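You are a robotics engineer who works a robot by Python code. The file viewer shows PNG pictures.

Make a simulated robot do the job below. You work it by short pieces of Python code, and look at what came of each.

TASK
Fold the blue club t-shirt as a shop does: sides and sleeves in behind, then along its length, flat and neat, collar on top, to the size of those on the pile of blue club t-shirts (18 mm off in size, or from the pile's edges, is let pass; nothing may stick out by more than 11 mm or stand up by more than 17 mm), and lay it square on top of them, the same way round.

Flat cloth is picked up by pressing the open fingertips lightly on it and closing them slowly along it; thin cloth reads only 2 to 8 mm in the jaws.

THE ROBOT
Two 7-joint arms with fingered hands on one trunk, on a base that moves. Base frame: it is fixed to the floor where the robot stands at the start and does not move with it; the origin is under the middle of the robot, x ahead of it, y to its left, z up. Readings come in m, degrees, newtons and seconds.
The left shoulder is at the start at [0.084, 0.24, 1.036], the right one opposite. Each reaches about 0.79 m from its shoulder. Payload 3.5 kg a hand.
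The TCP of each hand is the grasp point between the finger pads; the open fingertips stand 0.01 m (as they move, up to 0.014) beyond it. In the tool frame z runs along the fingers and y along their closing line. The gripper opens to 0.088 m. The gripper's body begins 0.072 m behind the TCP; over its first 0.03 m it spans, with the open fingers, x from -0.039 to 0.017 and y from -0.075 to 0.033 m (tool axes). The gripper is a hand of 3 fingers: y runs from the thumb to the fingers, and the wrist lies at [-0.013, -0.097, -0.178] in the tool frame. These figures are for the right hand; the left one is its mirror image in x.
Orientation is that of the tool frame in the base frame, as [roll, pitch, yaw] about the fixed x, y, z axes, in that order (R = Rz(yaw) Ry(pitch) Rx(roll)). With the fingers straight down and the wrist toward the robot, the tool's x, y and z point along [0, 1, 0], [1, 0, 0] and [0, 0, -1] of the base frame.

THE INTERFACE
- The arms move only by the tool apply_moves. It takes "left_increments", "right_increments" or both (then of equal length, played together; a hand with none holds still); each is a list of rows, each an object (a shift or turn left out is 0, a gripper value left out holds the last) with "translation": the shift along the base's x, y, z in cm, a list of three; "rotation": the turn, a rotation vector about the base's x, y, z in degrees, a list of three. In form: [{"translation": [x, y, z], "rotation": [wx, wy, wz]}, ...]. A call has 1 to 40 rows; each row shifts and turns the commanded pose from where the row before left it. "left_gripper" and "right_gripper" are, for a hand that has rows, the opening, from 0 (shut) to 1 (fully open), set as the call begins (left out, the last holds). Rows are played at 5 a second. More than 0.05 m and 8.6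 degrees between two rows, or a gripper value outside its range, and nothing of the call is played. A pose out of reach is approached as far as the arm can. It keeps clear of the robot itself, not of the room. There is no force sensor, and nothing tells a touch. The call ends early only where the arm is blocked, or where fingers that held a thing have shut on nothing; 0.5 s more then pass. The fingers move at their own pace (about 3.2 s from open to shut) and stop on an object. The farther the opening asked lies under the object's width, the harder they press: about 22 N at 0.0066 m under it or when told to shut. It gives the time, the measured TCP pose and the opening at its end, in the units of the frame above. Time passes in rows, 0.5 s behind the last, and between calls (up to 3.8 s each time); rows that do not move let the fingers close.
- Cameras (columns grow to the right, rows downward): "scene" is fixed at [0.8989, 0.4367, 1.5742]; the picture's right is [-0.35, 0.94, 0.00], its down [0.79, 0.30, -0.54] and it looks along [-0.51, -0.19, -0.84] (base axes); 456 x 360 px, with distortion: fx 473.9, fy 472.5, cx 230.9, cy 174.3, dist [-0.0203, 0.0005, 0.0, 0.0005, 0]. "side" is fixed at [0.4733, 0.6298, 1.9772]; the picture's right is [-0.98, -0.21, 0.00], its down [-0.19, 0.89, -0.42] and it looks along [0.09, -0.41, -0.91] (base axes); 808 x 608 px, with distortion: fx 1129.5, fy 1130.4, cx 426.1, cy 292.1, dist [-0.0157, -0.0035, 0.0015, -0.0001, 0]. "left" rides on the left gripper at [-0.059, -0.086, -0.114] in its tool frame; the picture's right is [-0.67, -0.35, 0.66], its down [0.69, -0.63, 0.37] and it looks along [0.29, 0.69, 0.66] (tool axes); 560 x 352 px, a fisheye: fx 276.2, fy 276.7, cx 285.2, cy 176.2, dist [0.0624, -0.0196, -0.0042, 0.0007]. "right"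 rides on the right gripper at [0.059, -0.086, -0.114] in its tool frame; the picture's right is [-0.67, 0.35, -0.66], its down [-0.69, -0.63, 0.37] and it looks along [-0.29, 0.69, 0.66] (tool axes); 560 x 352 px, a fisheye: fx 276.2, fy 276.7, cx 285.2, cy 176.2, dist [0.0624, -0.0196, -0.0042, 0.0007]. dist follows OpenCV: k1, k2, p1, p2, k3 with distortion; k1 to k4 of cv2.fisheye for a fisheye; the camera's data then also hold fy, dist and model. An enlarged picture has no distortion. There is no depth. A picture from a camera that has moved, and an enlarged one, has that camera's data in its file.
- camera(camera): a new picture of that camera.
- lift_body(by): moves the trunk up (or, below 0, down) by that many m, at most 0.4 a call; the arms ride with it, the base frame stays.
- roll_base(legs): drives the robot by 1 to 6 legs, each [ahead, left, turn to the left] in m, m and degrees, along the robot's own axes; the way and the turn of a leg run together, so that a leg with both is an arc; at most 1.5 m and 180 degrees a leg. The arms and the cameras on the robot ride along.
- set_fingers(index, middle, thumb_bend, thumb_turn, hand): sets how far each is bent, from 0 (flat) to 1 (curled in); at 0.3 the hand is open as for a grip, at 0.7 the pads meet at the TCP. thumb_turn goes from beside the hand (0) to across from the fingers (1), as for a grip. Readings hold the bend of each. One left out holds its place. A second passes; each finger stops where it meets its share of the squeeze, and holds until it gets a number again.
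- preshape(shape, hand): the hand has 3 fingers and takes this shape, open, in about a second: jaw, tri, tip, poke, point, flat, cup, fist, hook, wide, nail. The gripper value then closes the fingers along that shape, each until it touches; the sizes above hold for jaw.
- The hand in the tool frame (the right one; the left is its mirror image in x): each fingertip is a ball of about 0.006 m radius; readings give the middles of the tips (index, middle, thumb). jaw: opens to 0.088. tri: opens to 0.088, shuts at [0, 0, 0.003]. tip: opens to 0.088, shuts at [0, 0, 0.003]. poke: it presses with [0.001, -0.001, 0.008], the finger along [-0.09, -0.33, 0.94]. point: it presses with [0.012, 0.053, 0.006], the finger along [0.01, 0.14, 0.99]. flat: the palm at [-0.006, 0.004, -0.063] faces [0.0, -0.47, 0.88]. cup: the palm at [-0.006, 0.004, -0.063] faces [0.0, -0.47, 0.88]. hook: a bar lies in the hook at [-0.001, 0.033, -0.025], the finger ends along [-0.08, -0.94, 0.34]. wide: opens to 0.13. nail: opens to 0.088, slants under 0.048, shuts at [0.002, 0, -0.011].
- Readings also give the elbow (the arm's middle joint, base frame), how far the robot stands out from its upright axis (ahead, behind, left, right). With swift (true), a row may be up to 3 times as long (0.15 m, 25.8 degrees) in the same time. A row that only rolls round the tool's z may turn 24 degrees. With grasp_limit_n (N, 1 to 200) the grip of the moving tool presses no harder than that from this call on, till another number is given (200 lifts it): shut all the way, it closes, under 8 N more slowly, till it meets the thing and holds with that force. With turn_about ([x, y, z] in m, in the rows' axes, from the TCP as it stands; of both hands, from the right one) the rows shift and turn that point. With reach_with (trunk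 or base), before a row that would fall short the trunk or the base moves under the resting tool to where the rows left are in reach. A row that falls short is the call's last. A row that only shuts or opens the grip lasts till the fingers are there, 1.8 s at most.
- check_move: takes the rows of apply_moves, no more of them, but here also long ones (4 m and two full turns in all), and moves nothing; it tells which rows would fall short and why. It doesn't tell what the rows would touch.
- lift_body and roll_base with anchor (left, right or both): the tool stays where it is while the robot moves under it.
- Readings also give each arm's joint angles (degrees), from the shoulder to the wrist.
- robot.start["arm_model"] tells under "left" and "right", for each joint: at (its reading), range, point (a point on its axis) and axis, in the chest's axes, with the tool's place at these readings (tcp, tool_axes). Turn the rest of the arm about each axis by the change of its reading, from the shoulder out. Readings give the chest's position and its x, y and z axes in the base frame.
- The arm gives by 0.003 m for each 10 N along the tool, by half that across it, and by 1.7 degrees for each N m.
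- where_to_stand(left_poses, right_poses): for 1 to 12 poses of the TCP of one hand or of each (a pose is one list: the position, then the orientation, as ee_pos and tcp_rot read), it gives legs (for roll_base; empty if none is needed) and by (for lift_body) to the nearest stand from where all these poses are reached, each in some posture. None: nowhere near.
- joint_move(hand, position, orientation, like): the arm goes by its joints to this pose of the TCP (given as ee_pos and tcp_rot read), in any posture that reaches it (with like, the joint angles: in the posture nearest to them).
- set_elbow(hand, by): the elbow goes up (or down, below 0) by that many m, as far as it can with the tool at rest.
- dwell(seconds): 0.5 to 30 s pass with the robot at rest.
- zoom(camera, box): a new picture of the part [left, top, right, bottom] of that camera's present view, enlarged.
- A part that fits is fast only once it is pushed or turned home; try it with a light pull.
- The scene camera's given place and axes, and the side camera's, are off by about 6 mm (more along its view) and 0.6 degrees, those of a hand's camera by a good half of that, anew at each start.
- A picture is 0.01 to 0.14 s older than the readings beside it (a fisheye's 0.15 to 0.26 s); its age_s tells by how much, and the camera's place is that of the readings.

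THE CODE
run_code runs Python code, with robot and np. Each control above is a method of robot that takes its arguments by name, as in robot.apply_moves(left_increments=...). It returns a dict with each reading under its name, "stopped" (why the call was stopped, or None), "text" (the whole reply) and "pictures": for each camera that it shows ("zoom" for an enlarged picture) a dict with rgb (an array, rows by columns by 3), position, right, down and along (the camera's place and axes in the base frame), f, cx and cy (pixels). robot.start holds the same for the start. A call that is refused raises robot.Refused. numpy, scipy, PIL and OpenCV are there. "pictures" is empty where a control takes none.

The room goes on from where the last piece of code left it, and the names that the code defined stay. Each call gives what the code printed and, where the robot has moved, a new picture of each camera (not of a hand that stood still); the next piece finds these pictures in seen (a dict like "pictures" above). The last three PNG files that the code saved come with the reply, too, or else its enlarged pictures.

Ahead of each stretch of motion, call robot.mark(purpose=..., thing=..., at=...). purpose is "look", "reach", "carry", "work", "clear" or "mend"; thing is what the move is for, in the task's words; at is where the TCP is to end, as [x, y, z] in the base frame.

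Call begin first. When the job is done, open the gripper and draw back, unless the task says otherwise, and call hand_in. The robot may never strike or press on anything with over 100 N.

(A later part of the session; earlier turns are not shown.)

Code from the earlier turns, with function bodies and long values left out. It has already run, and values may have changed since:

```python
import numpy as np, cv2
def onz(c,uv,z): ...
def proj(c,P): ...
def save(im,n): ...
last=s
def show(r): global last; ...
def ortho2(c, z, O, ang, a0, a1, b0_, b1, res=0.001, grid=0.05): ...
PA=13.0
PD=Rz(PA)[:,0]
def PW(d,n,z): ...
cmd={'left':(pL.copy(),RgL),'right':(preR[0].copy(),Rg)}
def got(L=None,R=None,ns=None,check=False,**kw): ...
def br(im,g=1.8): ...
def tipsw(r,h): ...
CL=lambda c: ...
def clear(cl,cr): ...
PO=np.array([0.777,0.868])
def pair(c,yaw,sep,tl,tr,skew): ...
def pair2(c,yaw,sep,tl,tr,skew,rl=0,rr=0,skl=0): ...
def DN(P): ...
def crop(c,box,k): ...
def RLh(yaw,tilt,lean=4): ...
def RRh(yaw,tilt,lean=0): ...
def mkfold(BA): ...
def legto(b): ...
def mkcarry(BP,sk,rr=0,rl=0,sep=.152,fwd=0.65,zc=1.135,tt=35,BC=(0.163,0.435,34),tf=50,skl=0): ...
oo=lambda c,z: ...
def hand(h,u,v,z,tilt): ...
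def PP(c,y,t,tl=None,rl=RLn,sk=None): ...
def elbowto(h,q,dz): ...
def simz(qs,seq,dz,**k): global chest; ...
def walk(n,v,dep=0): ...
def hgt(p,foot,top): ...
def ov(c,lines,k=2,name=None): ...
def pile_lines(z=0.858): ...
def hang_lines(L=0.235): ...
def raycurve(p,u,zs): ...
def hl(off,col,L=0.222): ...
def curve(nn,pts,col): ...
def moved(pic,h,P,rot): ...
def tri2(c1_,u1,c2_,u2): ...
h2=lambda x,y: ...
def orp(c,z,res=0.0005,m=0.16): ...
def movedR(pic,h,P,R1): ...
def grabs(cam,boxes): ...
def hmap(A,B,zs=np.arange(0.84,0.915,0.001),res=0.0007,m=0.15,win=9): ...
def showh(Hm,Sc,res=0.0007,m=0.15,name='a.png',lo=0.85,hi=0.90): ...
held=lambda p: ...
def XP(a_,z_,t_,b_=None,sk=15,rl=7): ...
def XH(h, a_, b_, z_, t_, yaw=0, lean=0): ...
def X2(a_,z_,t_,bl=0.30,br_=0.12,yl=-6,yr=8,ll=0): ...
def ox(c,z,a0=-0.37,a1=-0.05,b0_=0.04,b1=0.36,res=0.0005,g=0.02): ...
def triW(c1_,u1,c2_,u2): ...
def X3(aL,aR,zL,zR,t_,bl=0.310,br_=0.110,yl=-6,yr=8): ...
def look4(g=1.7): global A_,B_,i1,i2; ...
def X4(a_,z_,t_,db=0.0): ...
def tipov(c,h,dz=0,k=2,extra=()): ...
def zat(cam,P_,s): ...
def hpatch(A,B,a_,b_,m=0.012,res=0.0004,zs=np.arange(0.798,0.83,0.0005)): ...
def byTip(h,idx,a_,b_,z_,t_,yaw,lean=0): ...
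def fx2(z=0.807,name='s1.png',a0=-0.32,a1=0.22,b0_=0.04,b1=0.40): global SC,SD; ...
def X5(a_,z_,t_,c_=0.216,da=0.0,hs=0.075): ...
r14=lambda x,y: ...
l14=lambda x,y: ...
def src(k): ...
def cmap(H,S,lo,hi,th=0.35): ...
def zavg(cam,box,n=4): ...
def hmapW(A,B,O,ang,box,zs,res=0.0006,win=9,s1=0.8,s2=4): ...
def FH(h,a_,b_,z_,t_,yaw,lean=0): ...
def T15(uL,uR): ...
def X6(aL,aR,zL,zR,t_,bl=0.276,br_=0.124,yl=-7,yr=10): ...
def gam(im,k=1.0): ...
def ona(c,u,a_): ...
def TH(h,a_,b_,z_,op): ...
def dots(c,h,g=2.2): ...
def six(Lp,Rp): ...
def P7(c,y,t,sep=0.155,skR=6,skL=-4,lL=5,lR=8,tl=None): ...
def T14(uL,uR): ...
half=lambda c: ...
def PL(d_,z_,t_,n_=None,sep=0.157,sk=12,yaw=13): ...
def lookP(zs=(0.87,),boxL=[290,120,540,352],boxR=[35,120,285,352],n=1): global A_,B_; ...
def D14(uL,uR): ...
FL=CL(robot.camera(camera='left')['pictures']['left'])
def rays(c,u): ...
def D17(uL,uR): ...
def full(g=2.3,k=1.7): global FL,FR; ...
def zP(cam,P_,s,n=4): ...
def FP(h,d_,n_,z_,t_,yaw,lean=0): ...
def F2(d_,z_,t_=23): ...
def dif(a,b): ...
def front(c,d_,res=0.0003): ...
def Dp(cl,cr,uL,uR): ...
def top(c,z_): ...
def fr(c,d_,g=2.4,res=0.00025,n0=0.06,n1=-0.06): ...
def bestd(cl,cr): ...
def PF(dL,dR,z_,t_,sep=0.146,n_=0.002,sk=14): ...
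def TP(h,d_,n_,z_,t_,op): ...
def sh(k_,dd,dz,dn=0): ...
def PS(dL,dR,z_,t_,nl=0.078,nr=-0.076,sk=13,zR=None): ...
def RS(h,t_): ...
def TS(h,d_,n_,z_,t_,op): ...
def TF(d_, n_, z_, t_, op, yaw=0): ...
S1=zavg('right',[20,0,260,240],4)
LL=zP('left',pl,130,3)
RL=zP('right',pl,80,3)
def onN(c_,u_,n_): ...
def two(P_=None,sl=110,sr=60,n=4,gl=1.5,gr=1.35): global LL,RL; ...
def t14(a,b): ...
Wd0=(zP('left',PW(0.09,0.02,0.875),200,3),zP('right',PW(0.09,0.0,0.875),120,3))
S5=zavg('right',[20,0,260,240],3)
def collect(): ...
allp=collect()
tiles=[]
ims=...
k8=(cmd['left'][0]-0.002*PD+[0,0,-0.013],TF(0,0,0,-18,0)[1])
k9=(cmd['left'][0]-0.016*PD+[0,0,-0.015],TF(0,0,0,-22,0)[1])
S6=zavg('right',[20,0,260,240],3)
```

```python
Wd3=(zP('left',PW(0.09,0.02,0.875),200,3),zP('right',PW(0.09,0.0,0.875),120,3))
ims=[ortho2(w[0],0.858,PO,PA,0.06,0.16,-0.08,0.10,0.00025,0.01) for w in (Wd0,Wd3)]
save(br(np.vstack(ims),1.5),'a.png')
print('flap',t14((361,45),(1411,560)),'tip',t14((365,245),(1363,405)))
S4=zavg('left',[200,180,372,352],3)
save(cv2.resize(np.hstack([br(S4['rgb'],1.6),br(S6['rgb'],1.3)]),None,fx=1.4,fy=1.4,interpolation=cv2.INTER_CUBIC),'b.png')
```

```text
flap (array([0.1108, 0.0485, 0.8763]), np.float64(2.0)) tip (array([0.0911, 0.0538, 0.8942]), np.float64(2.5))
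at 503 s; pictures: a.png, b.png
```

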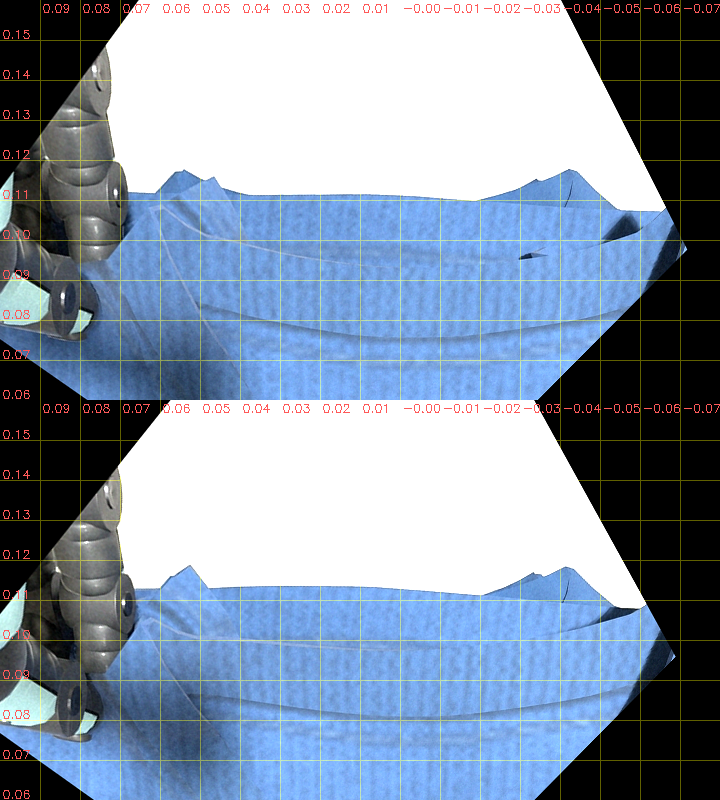

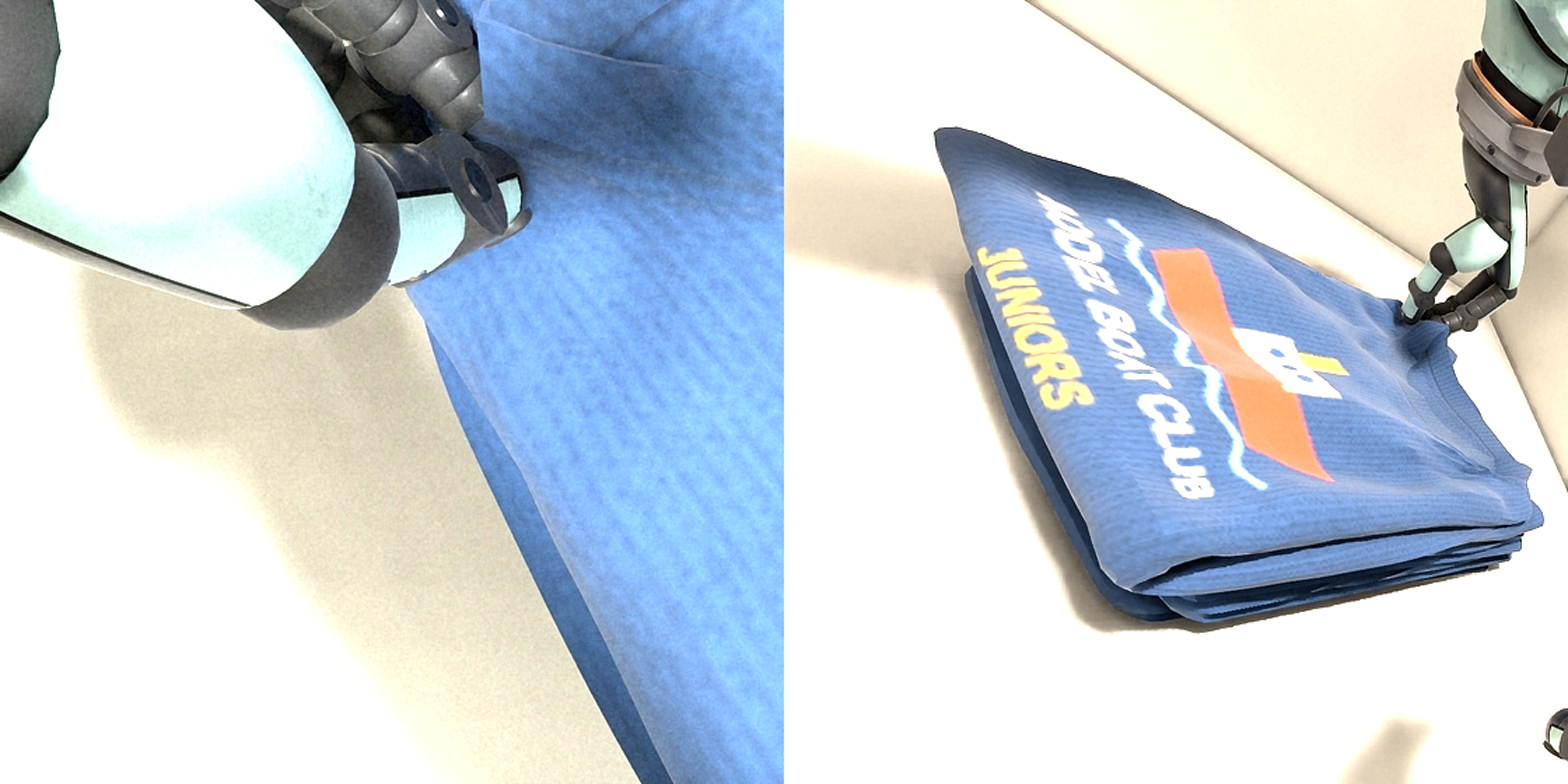

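```python
r=robot.set_fingers(index=0.70,middle=0.70,thumb_bend=0.54,hand='left');show(r)
print(np.round(DN(tipsw(last,'left')),4));two(PW(0.088,0.066,0.876),110,60,4,1.4,1.35)
```

```text
t 504.4 stopped None
left [0.8406, 0.9574, 0.8787] [-158.9, 0.7, 103.3] w 0.0161 bend [0.69, 0.7, 0.6, 1.0] q [97.9, 68.9, -88.9, 23.9, 136.3, -88.3, 19.2] el [0.546, 0.842, 1.075]
right [0.7475, 0.6551, 0.9654] [166.4, -0.1, 127.3] w 0.0315 bend [0.56, 0.56, 0.55, 1.0] q [110.9, 4.7, -58.4, 65.5, 71.2, -76.7, 66.5] el [0.558, 0.293, 1.056]
base [0.1704, 0.4303, -4.3] chest [0.2312, 0.4329, 1.0385] trunk [-0.125, 0.329]
[[0.087  0.0678 0.8732]
 [0.0865 0.0825 0.8741]
 [0.0589 0.0757 0.8855]]
at 504 s; pictures: scene, left, side, a.png
```

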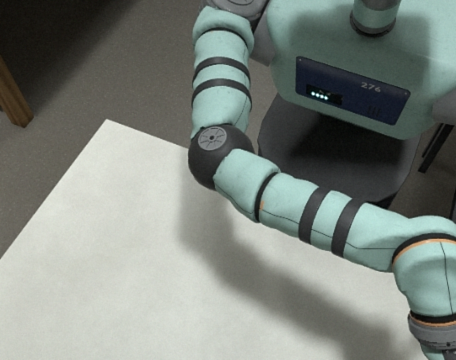

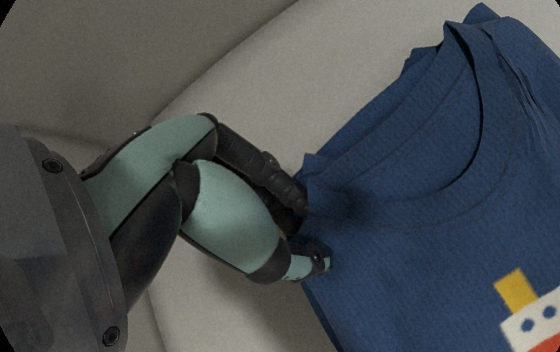

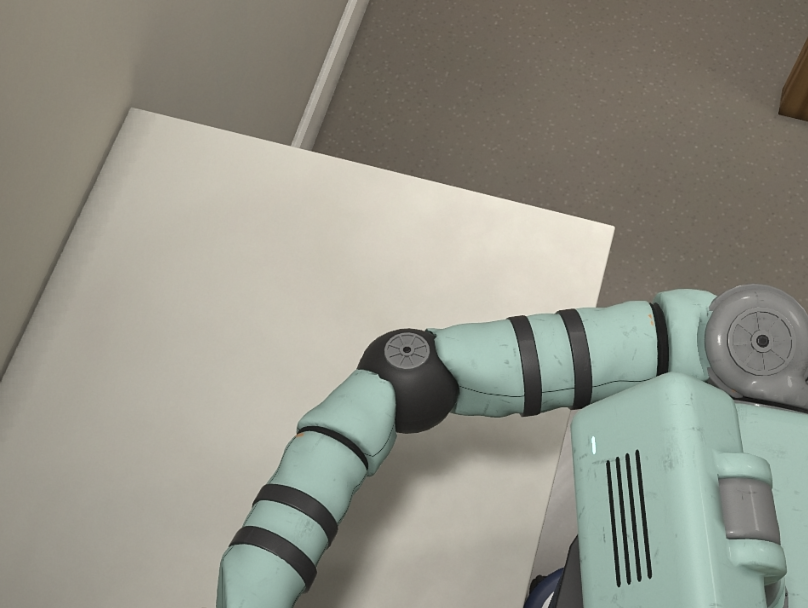

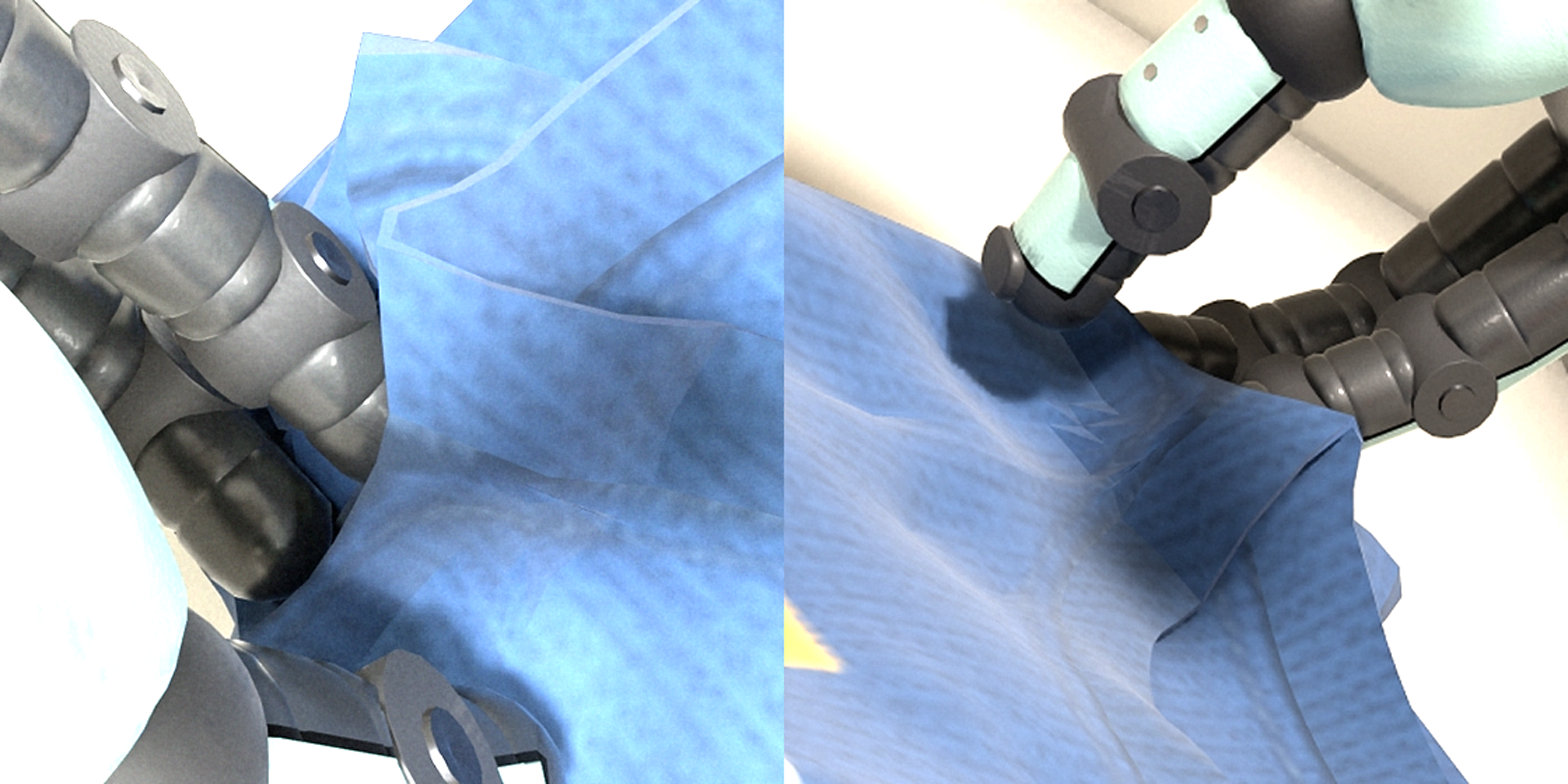

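```python
r=robot.set_fingers(index=0.70,middle=0.70,thumb_bend=0.22,hand='left')
k10=(cmd['left'][0]+[0,0,-0.011]-0.001*PD,cmd['left'][1]);k11=(k10[0]-0.008*PD,k10[1])
r=got(L=[k10,k11],ns=[5,4])
print(np.round(DN(tipsw(last,'left')),4));two(PW(0.082,0.07,0.872),110,60,4,1.4,1.35)
```

```text
t 508.4 stopped None
left [0.8315, 0.9555, 0.8684] [-158.9, 0.7, 103.3] w 0.0473 bend [0.69, 0.69, 0.22, 1.0] q [96.6, 74.4, -89.3, 35.2, 134.1, -84.3, 22.9] el [0.527, 0.864, 1.079]
right [0.7475, 0.655, 0.9654] [166.4, -0.1, 127.3] w 0.0315 bend [0.56, 0.56, 0.55, 1.0] q [110.9, 4.7, -58.4, 65.5, 71.2, -76.7, 66.5] el [0.558, 0.293, 1.056]
base [0.1704, 0.4303, -4.3] chest [0.2312, 0.433, 1.0385] trunk [-0.125, 0.329]
  left ab [0.0804 0.9174 0.8684] meas-cmd mm [ 3.1 -2.4  1. ] rot [ 0.4 -0.8 -0.1] tips z [0.8629 0.8638 0.889 ]
  right ab [0.0133 0.6127 0.9654] meas-cmd mm [ 0.  -0.2  0.1] rot [0. 0. 0.] tips z [0.9675 0.9672 0.9578]
[[0.0777 0.068  0.8629]
 [0.0772 0.0827 0.8638]
 [0.0228 0.0808 0.889 ]]
at 509 s; pictures: scene, left, side, a.png
```

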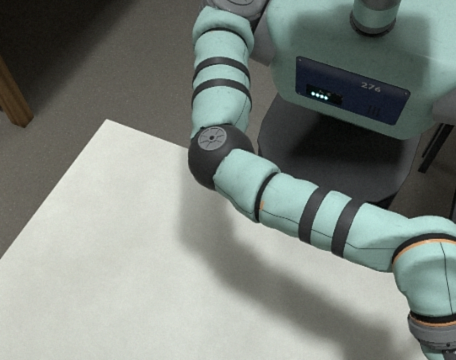

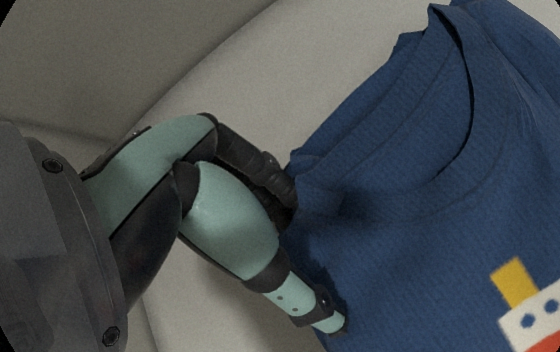

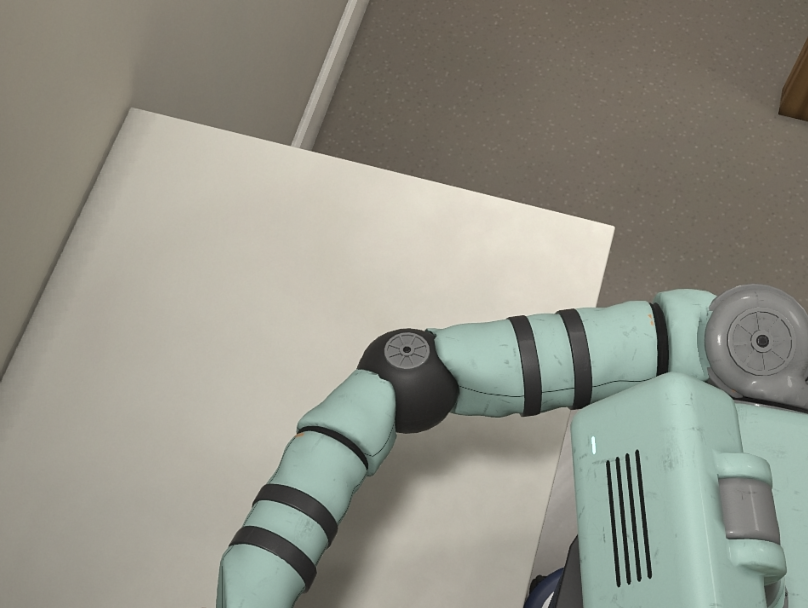

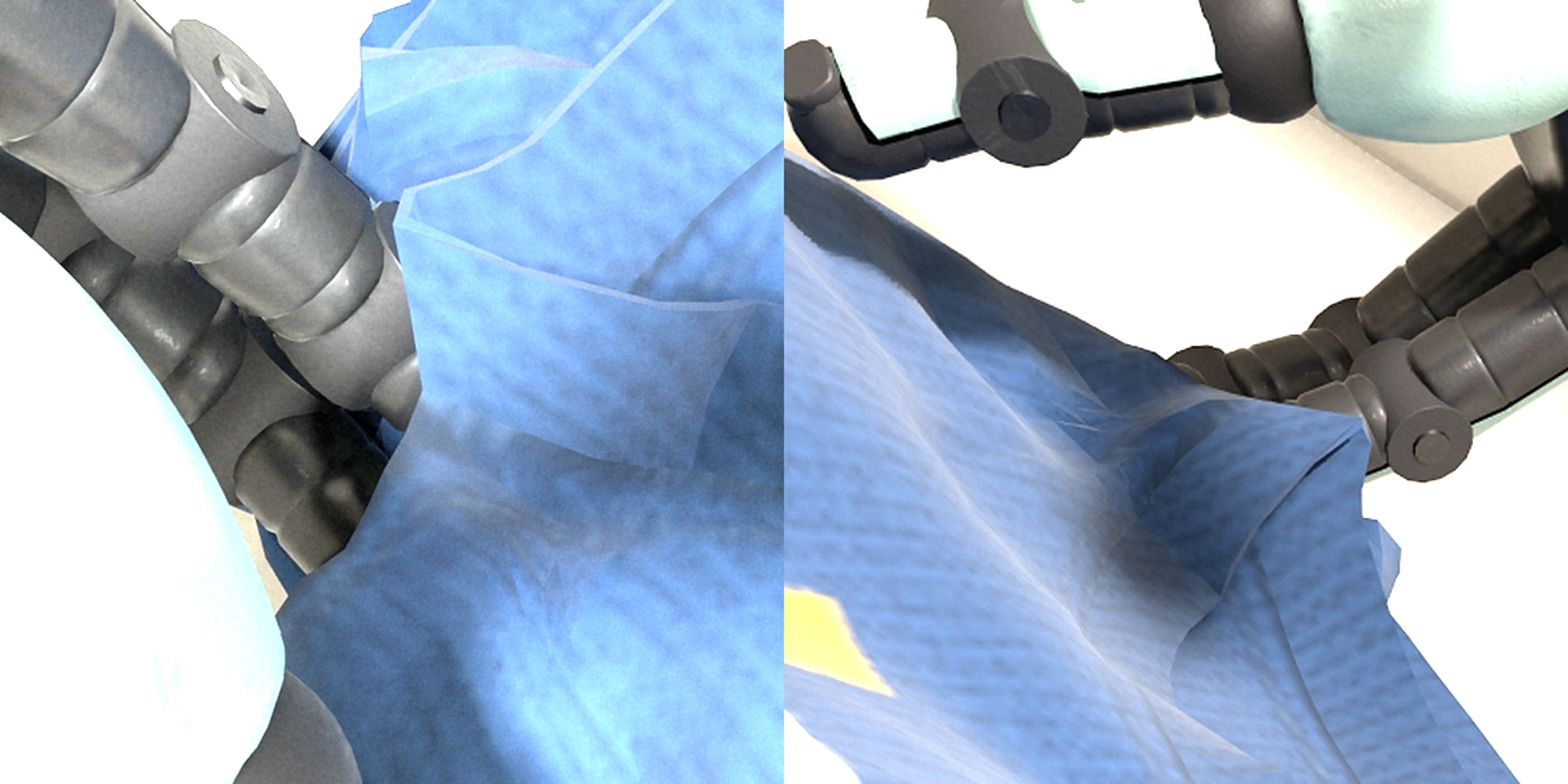

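```python
k12=(cmd['left'][0]+[0,0,0.026]+0.001*PD,cmd['left'][1])
r=got(L=[k12],ns=[8])
print(np.round(DN(tipsw(last,'left')),4));two(PW(0.088,0.066,0.885),120,66,4,1.4,1.35)
Wd4=(zP('left',PW(0.09,0.02,0.875),200,3),zP('right',PW(0.09,0.0,0.875),120,3))
save(np.vstack([np.hstack([br(w[0]['rgb'],1.5),br(w[1]['rgb'],1.35)]) for w in (Wd4,)]),'b.png')
```

```text
t 510.4 stopped None
left [0.8324, 0.9564, 0.8942] [-159.0, 0.8, 103.3] w 0.0473 bend [0.69, 0.69, 0.22, 1.0] q [99.4, 73.9, -88.4, 32.4, 134.4, -88.8, 23.4] el [0.53, 0.858, 1.088]
right [0.7474, 0.655, 0.9655] [166.4, -0.1, 127.3] w 0.0315 bend [0.56, 0.56, 0.55, 1.0] q [110.9, 4.7, -58.4, 65.5, 71.2, -76.7, 66.5] el [0.558, 0.293, 1.056]
base [0.1704, 0.4303, -4.3] chest [0.2311, 0.4329, 1.0385] trunk [-0.125, 0.329]
  left ab [0.0813 0.9184 0.8942] meas-cmd mm [ 3.  -1.8  0.8] rot [ 0.4 -0.9 -0.1] tips z [0.8887 0.8896 0.9147]
  right ab [0.0132 0.6127 0.9655] meas-cmd mm [-0.1 -0.2  0.2] rot [0. 0. 0.] tips z [0.9676 0.9673 0.9579]
[[0.0788 0.0686 0.8887]
 [0.0783 0.0833 0.8896]
 [0.0239 0.0815 0.9147]]
at 511 s; pictures: scene, left, side, a.png, b.png
```

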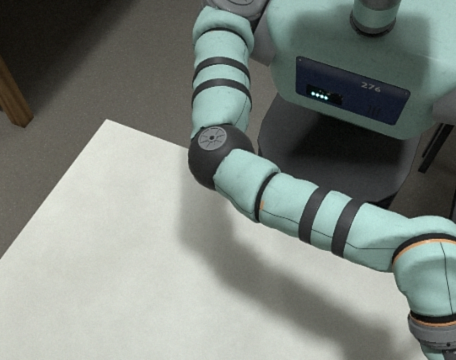

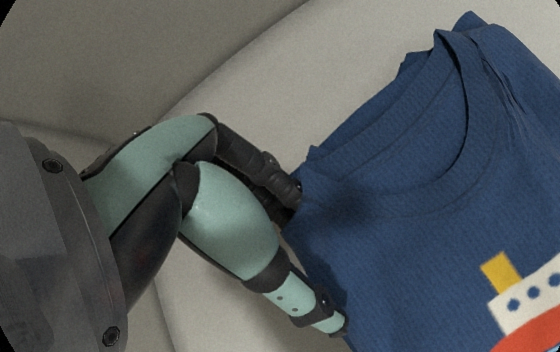

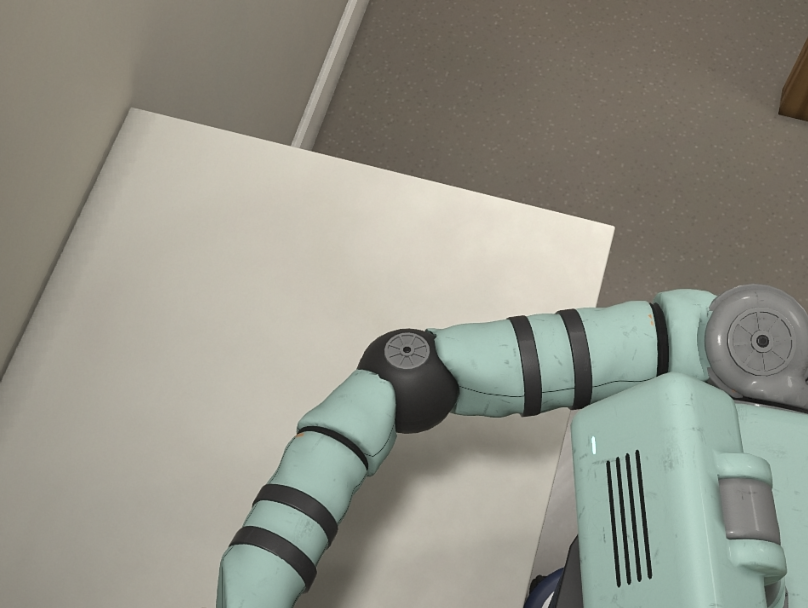

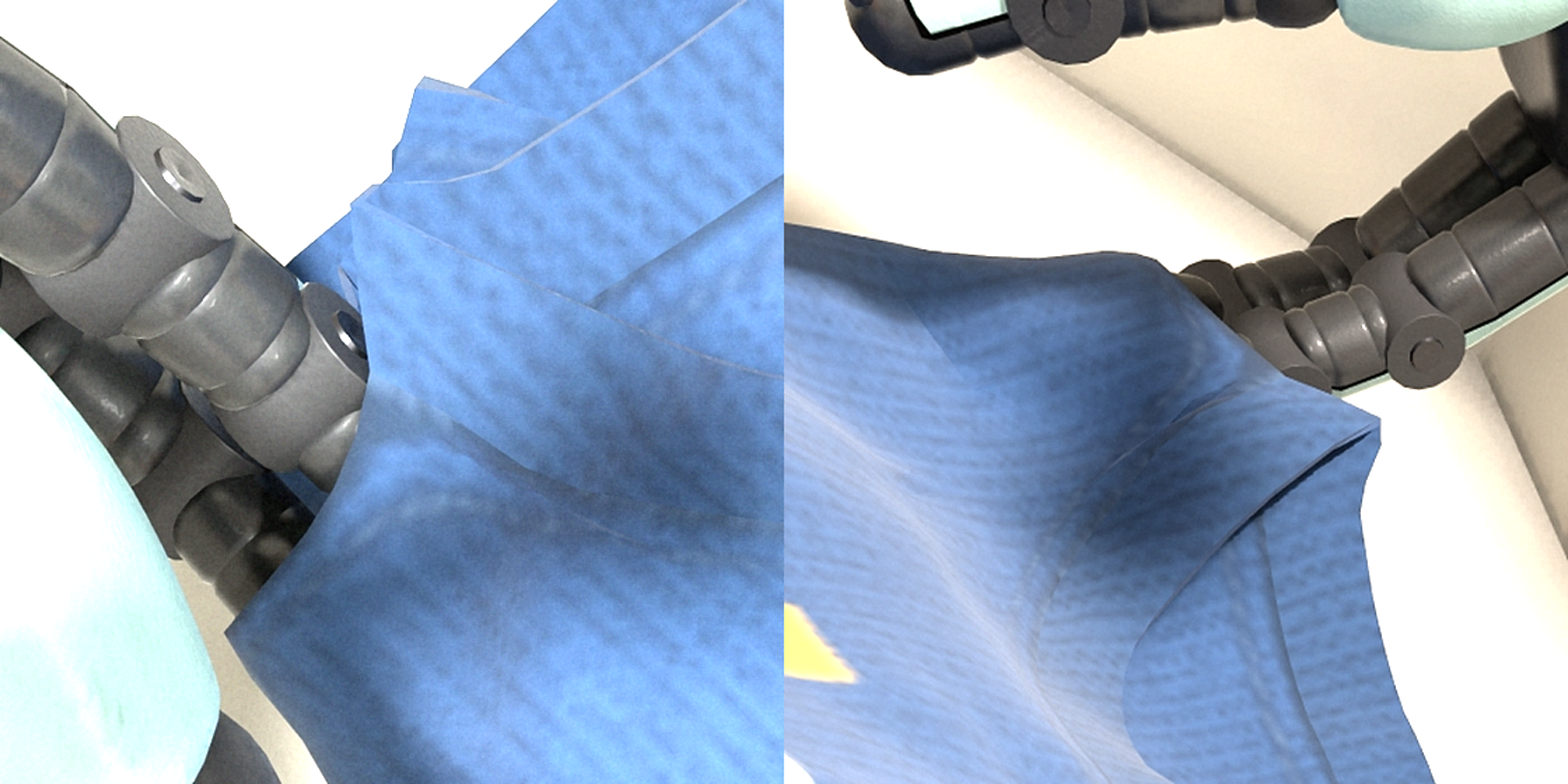

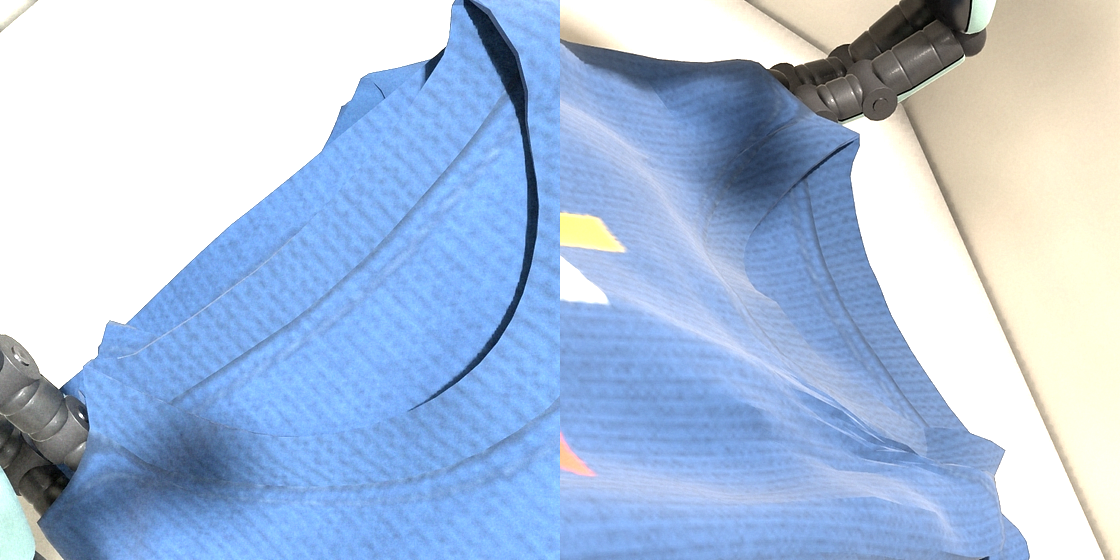

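```python
print('tip',t14((353,205),(1380,420)),'root',t14((370,385),(1283,375)))
for z_ in (0.865,0.875,0.885): print(z_,np.round(DN(onz(LL,np.array([[425/1.4,77/1.4],[287/1.4,265/1.4]]),z_)),4).tolist())
for z_ in (0.865,0.875,0.885):
    P_=onz(LL,np.array([[425/1.4,77/1.4]]),z_)[0];print(z_,proj(RL,P_)*1.4+[784,0])
```

```text
tip (array([0.0946, 0.0519, 0.9056]), np.float64(2.4)) root (array([0.0841, 0.0611, 0.9014]), np.float64(2.9))
0.865 [[0.1174, 0.0478, 0.865], [0.1132, 0.0726, 0.865]]
0.875 [[0.1124, 0.0462, 0.875], [0.1085, 0.0695, 0.875]]
0.885 [[0.1074, 0.0447, 0.885], [0.1038, 0.0665, 0.885]]
0.865 [[1343.957   657.0865]]
0.875 [[1361.3272  615.2665]]
0.885 [[1379.564   571.3599]]
at 511 s; pictures: none, as the robot has not moved
```

```python
r=robot.set_fingers(index=0.72,middle=0.72,thumb_bend=0.78,hand='left');show(r)
r=robot.dwell(seconds=1.0);show(r)
print(np.round(DN(tipsw(last,'left')),4));two(PW(0.088,0.066,0.888),120,66,4,1.4,1.35)
```

```text
t 512.0 stopped None
left [0.8328, 0.9563, 0.8941] [-158.9, 0.7, 103.3] w 0.0 bend [0.72, 0.72, 0.71, 1.0] q [99.4, 73.7, -88.4, 32.0, 134.4, -88.9, 23.3] el [0.531, 0.858, 1.087]
right [0.7475, 0.6551, 0.9654] [166.4, -0.1, 127.3] w 0.0315 bend [0.56, 0.56, 0.55, 1.0] q [110.9, 4.7, -58.4, 65.5, 71.2, -76.7, 66.5] el [0.558, 0.293, 1.056]
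base [0.1704, 0.4303, -4.3] chest [0.2311, 0.433, 1.0385] trunk [-0.125, 0.329]
t 513.3 stopped None
left [0.8328, 0.9563, 0.8941] [-158.9, 0.7, 103.3] w 0.0 bend [0.7, 0.71, 0.7, 1.0] q [99.4, 73.7, -88.4, 32.0, 134.4, -88.9, 23.3] el [0.531, 0.858, 1.087]
right [0.7475, 0.6551, 0.9654] [166.4, -0.1, 127.3] w 0.0315 bend [0.56, 0.56, 0.55, 1.0] q [110.9, 4.7, -58.4, 65.5, 71.2, -76.7, 66.5] el [0.558, 0.293, 1.056]
base [0.1704, 0.4303, -4.3] chest [0.2311, 0.433, 1.0385] trunk [-0.125, 0.329]
[[0.0788 0.068  0.8899]
 [0.0781 0.0827 0.8917]
 [0.0694 0.0735 0.8934]]
at 513 s; pictures: scene, left, side, a.png
```

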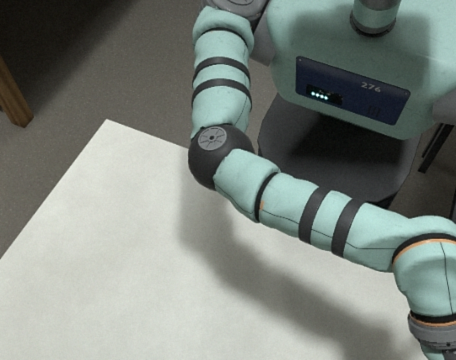

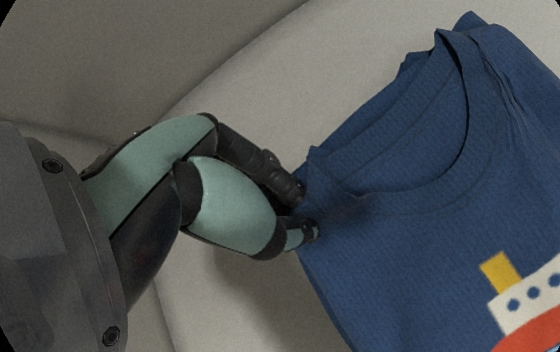

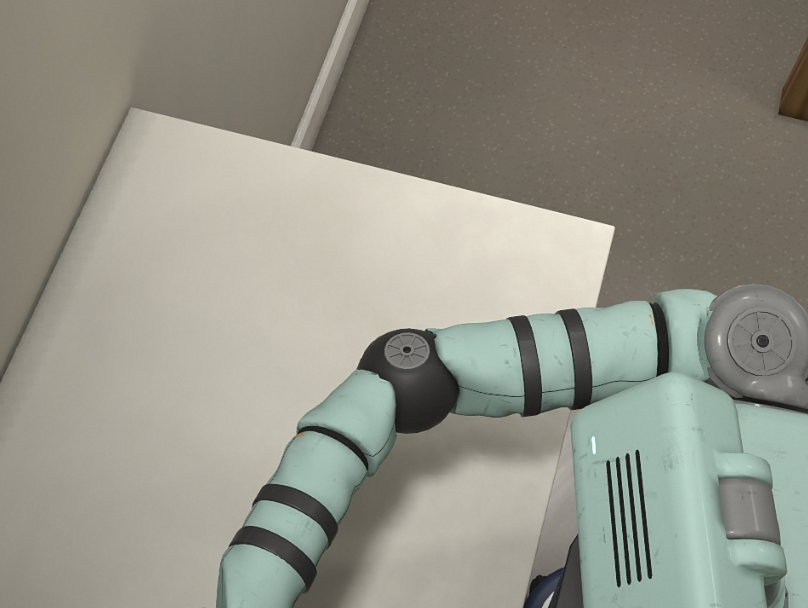

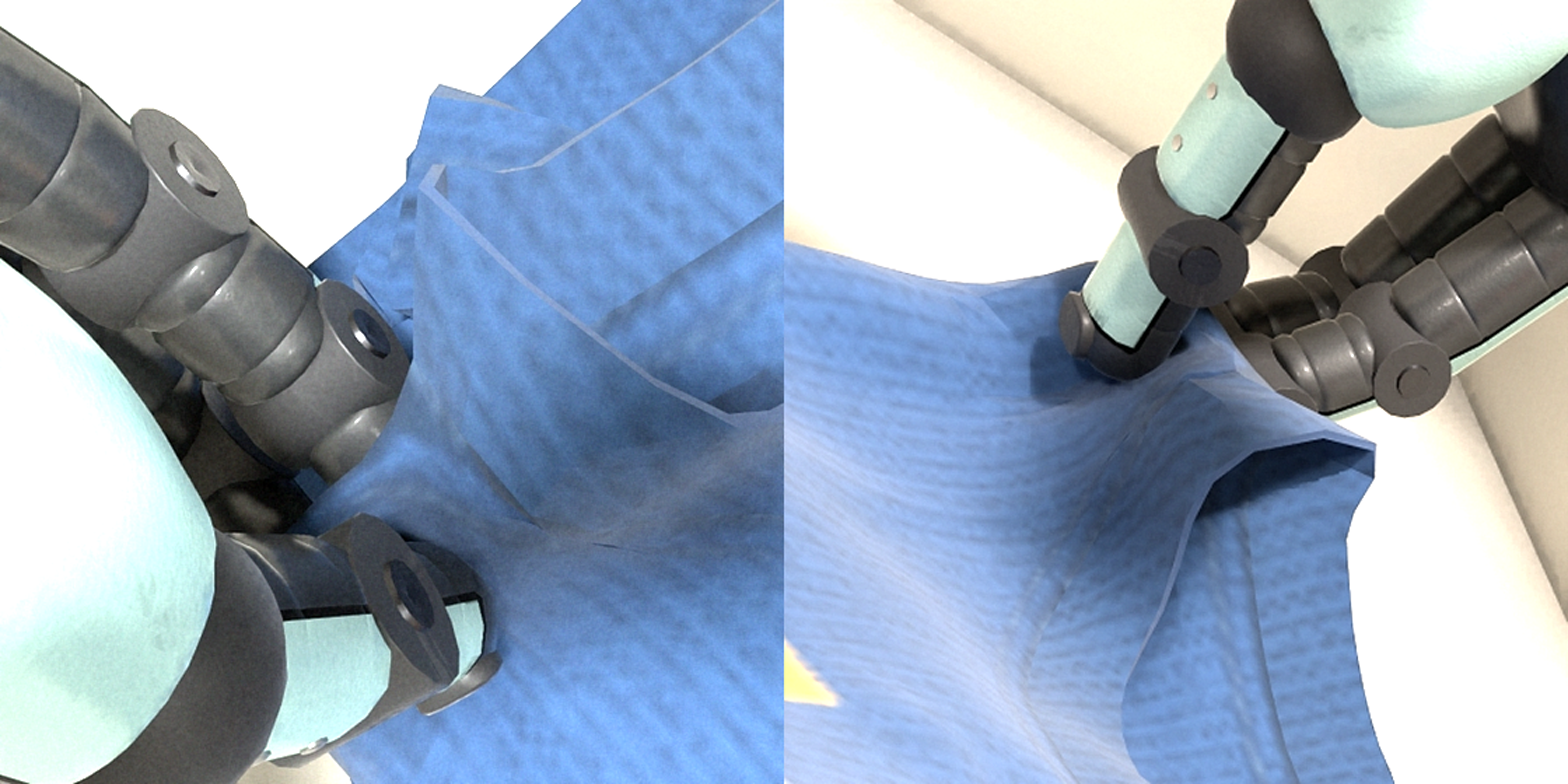

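```python
k13=(cmd['left'][0]+0.013*PD+[0,0,-0.001],TF(0,0,0,-17,0)[1])
robot.mark(purpose='mend',thing='left shoulder of the blue club t-shirt',at=[float(x) for x in k13[0]])
r=got(L=[k13],ns=[7])
print(np.round(DN(tipsw(last,'left')),4));two(PW(0.098,0.066,0.888),120,66,4,1.4,1.35)
Wd5=(zP('left',PW(0.09,0.02,0.875),200,3),zP('right',PW(0.09,0.0,0.875),120,3))
S7=zavg('right',[20,0,260,240],3)
ims=[ortho2(w[0],0.858,PO,PA,0.06,0.16,-0.08,0.10,0.00036,0.01) for w in (Wd4,Wd5)]
o1=br(np.vstack(ims),1.5);o2=br(np.hstack([ortho2(w,0.868,PO,PA,-0.17,0.16,-0.15,0.15,0.0006,0.02) for w in (S6,S7)]),1.2)
h_=min(o1.shape[0],o2.shape[0]);save(np.hstack([o1[:h_],o2[:h_]]),'b.png')
```

```text
t 515.0 stopped None
left [0.845, 0.959, 0.8931] [-163.8, 1.1, 103.2] w 0.0 bend [0.7, 0.71, 0.7, 1.0] q [98.5, 75.8, -87.7, 36.1, 131.4, -81.5, 22.3] el [0.523, 0.866, 1.088]
right [0.7475, 0.655, 0.9654] [166.4, -0.1, 127.3] w 0.0315 bend [0.56, 0.56, 0.55, 1.0] q [110.9, 4.7, -58.4, 65.5, 71.2, -76.7, 66.5] el [0.558, 0.293, 1.056]
base [0.1704, 0.4303, -4.3] chest [0.2311, 0.4329, 1.0385] trunk [-0.125, 0.329]
  left ab [0.0937 0.9217 0.8931] meas-cmd mm [ 2.9 -2.1  0.7] rot [ 0.  -0.8 -0.1] tips z [0.8894 0.891  0.892 ]
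  right ab [0.0133 0.6127 0.9654] meas-cmd mm [ 0.  -0.2  0.1] rot [0. 0. 0.] tips z [0.9675 0.9672 0.9578]
[[0.0917 0.0678 0.8894]
 [0.0908 0.0825 0.891 ]
 [0.0819 0.0733 0.892 ]]
at 515 s; pictures: scene, left, side, a.png, b.png
```

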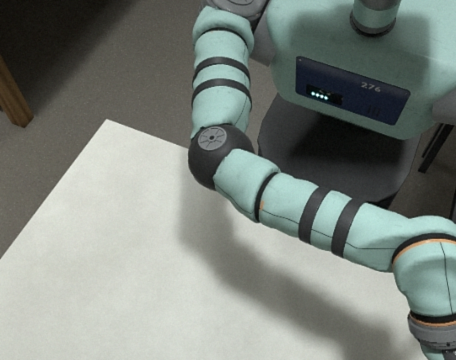

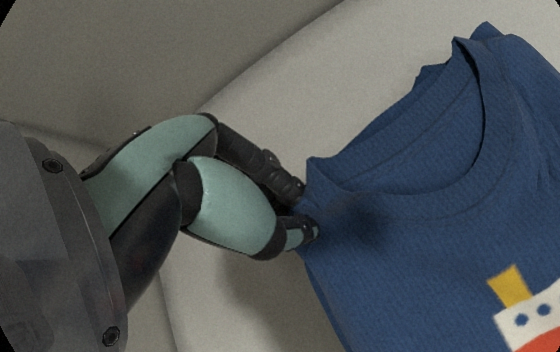

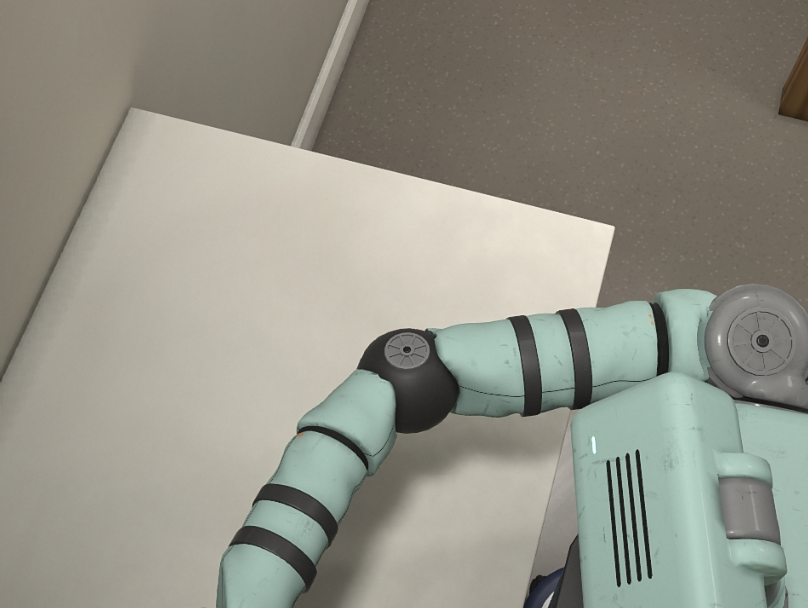

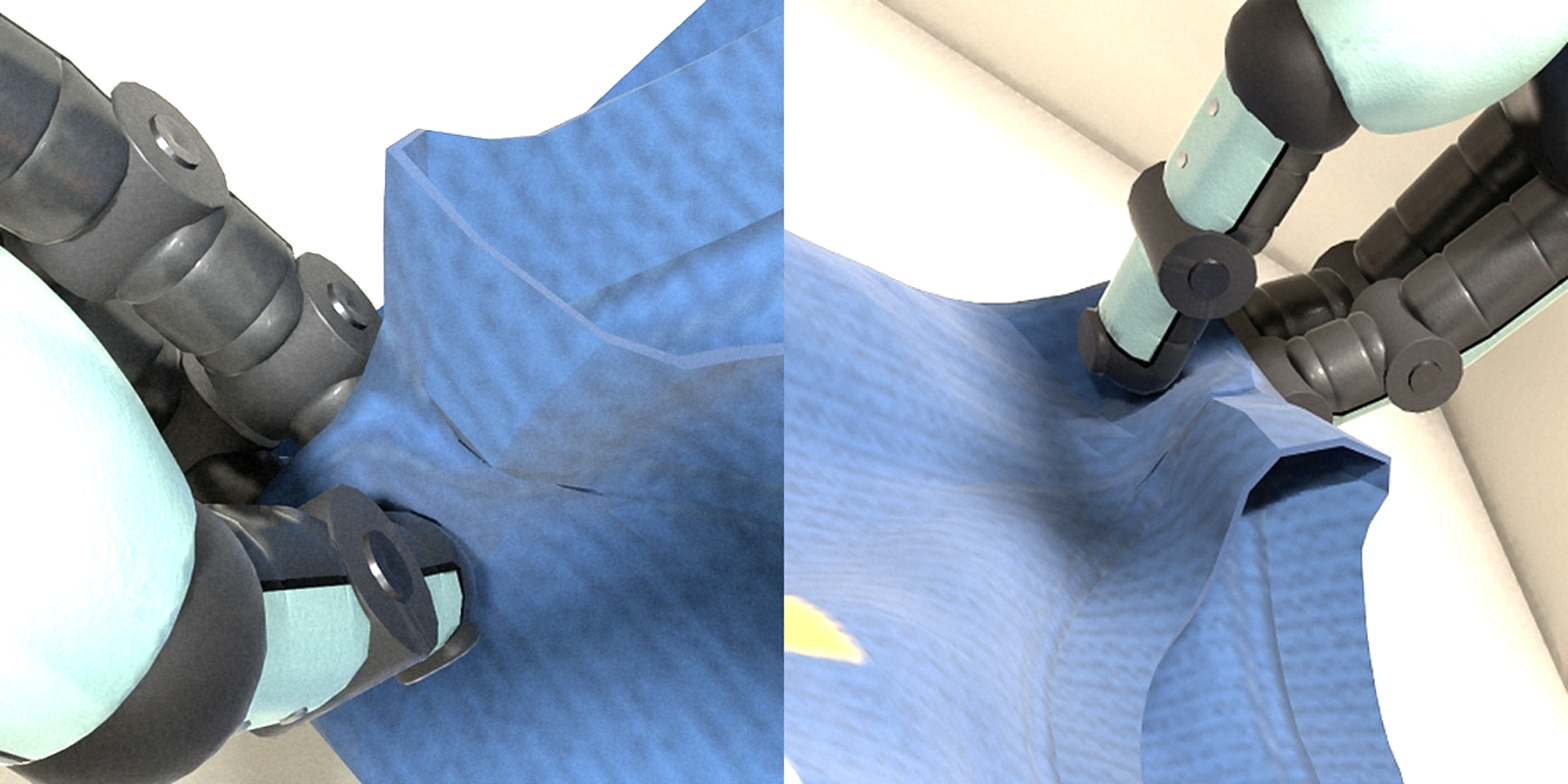

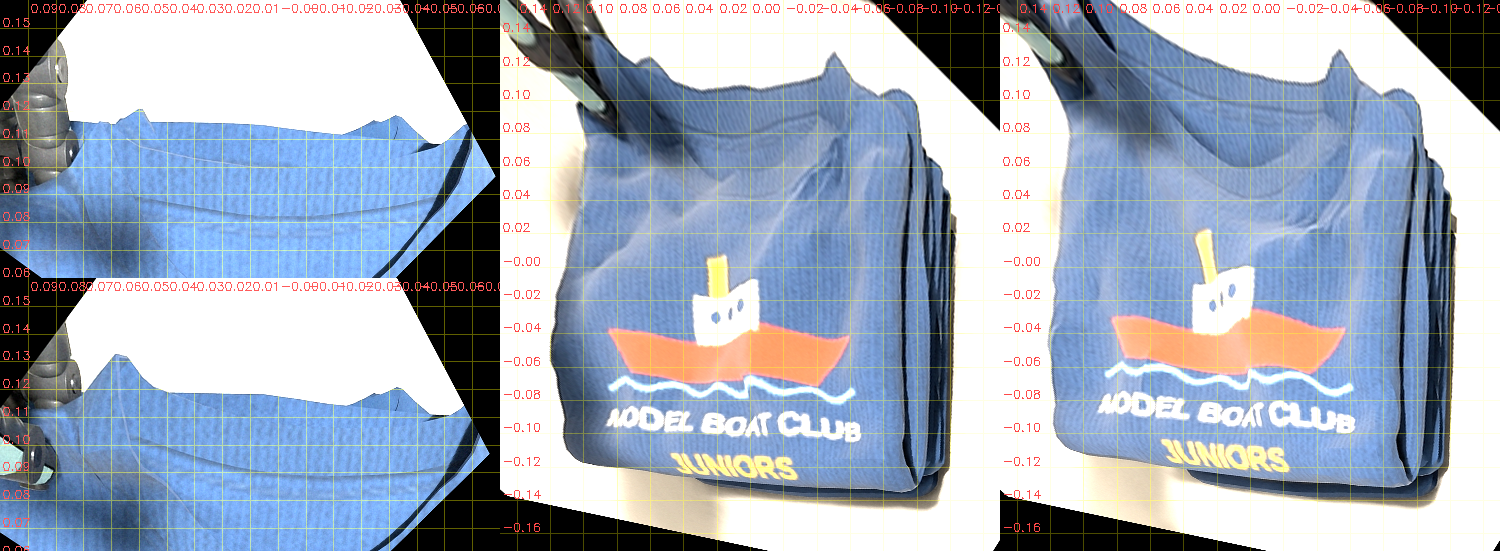

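```python
FLn=CL(robot.camera(camera='left')['pictures']['left'])
ims=[br(ortho2(w,0.858,PO,PA,0.05,0.15,-0.12,0.12,0.0003,0.01),g) for w,g in ((FL,2.6),(Wd4[0],1.5),(FLn,2.6))]
save(np.vstack(ims),'a.png')
S8=zavg('right',[20,0,140,120],4)
ims=[br(ortho2(w,0.872,PO,PA,-0.15,-0.02,-0.12,0.13,0.0003,0.01),1.2) for w in (S1,S7)]
save(np.vstack(ims),'b.png')
print('tip',t14((388,150),(1390,460)))
```

```text
tip (array([0.1055, 0.0475, 0.9067]), np.float64(2.2))
at 515 s; pictures: a.png, b.png
```

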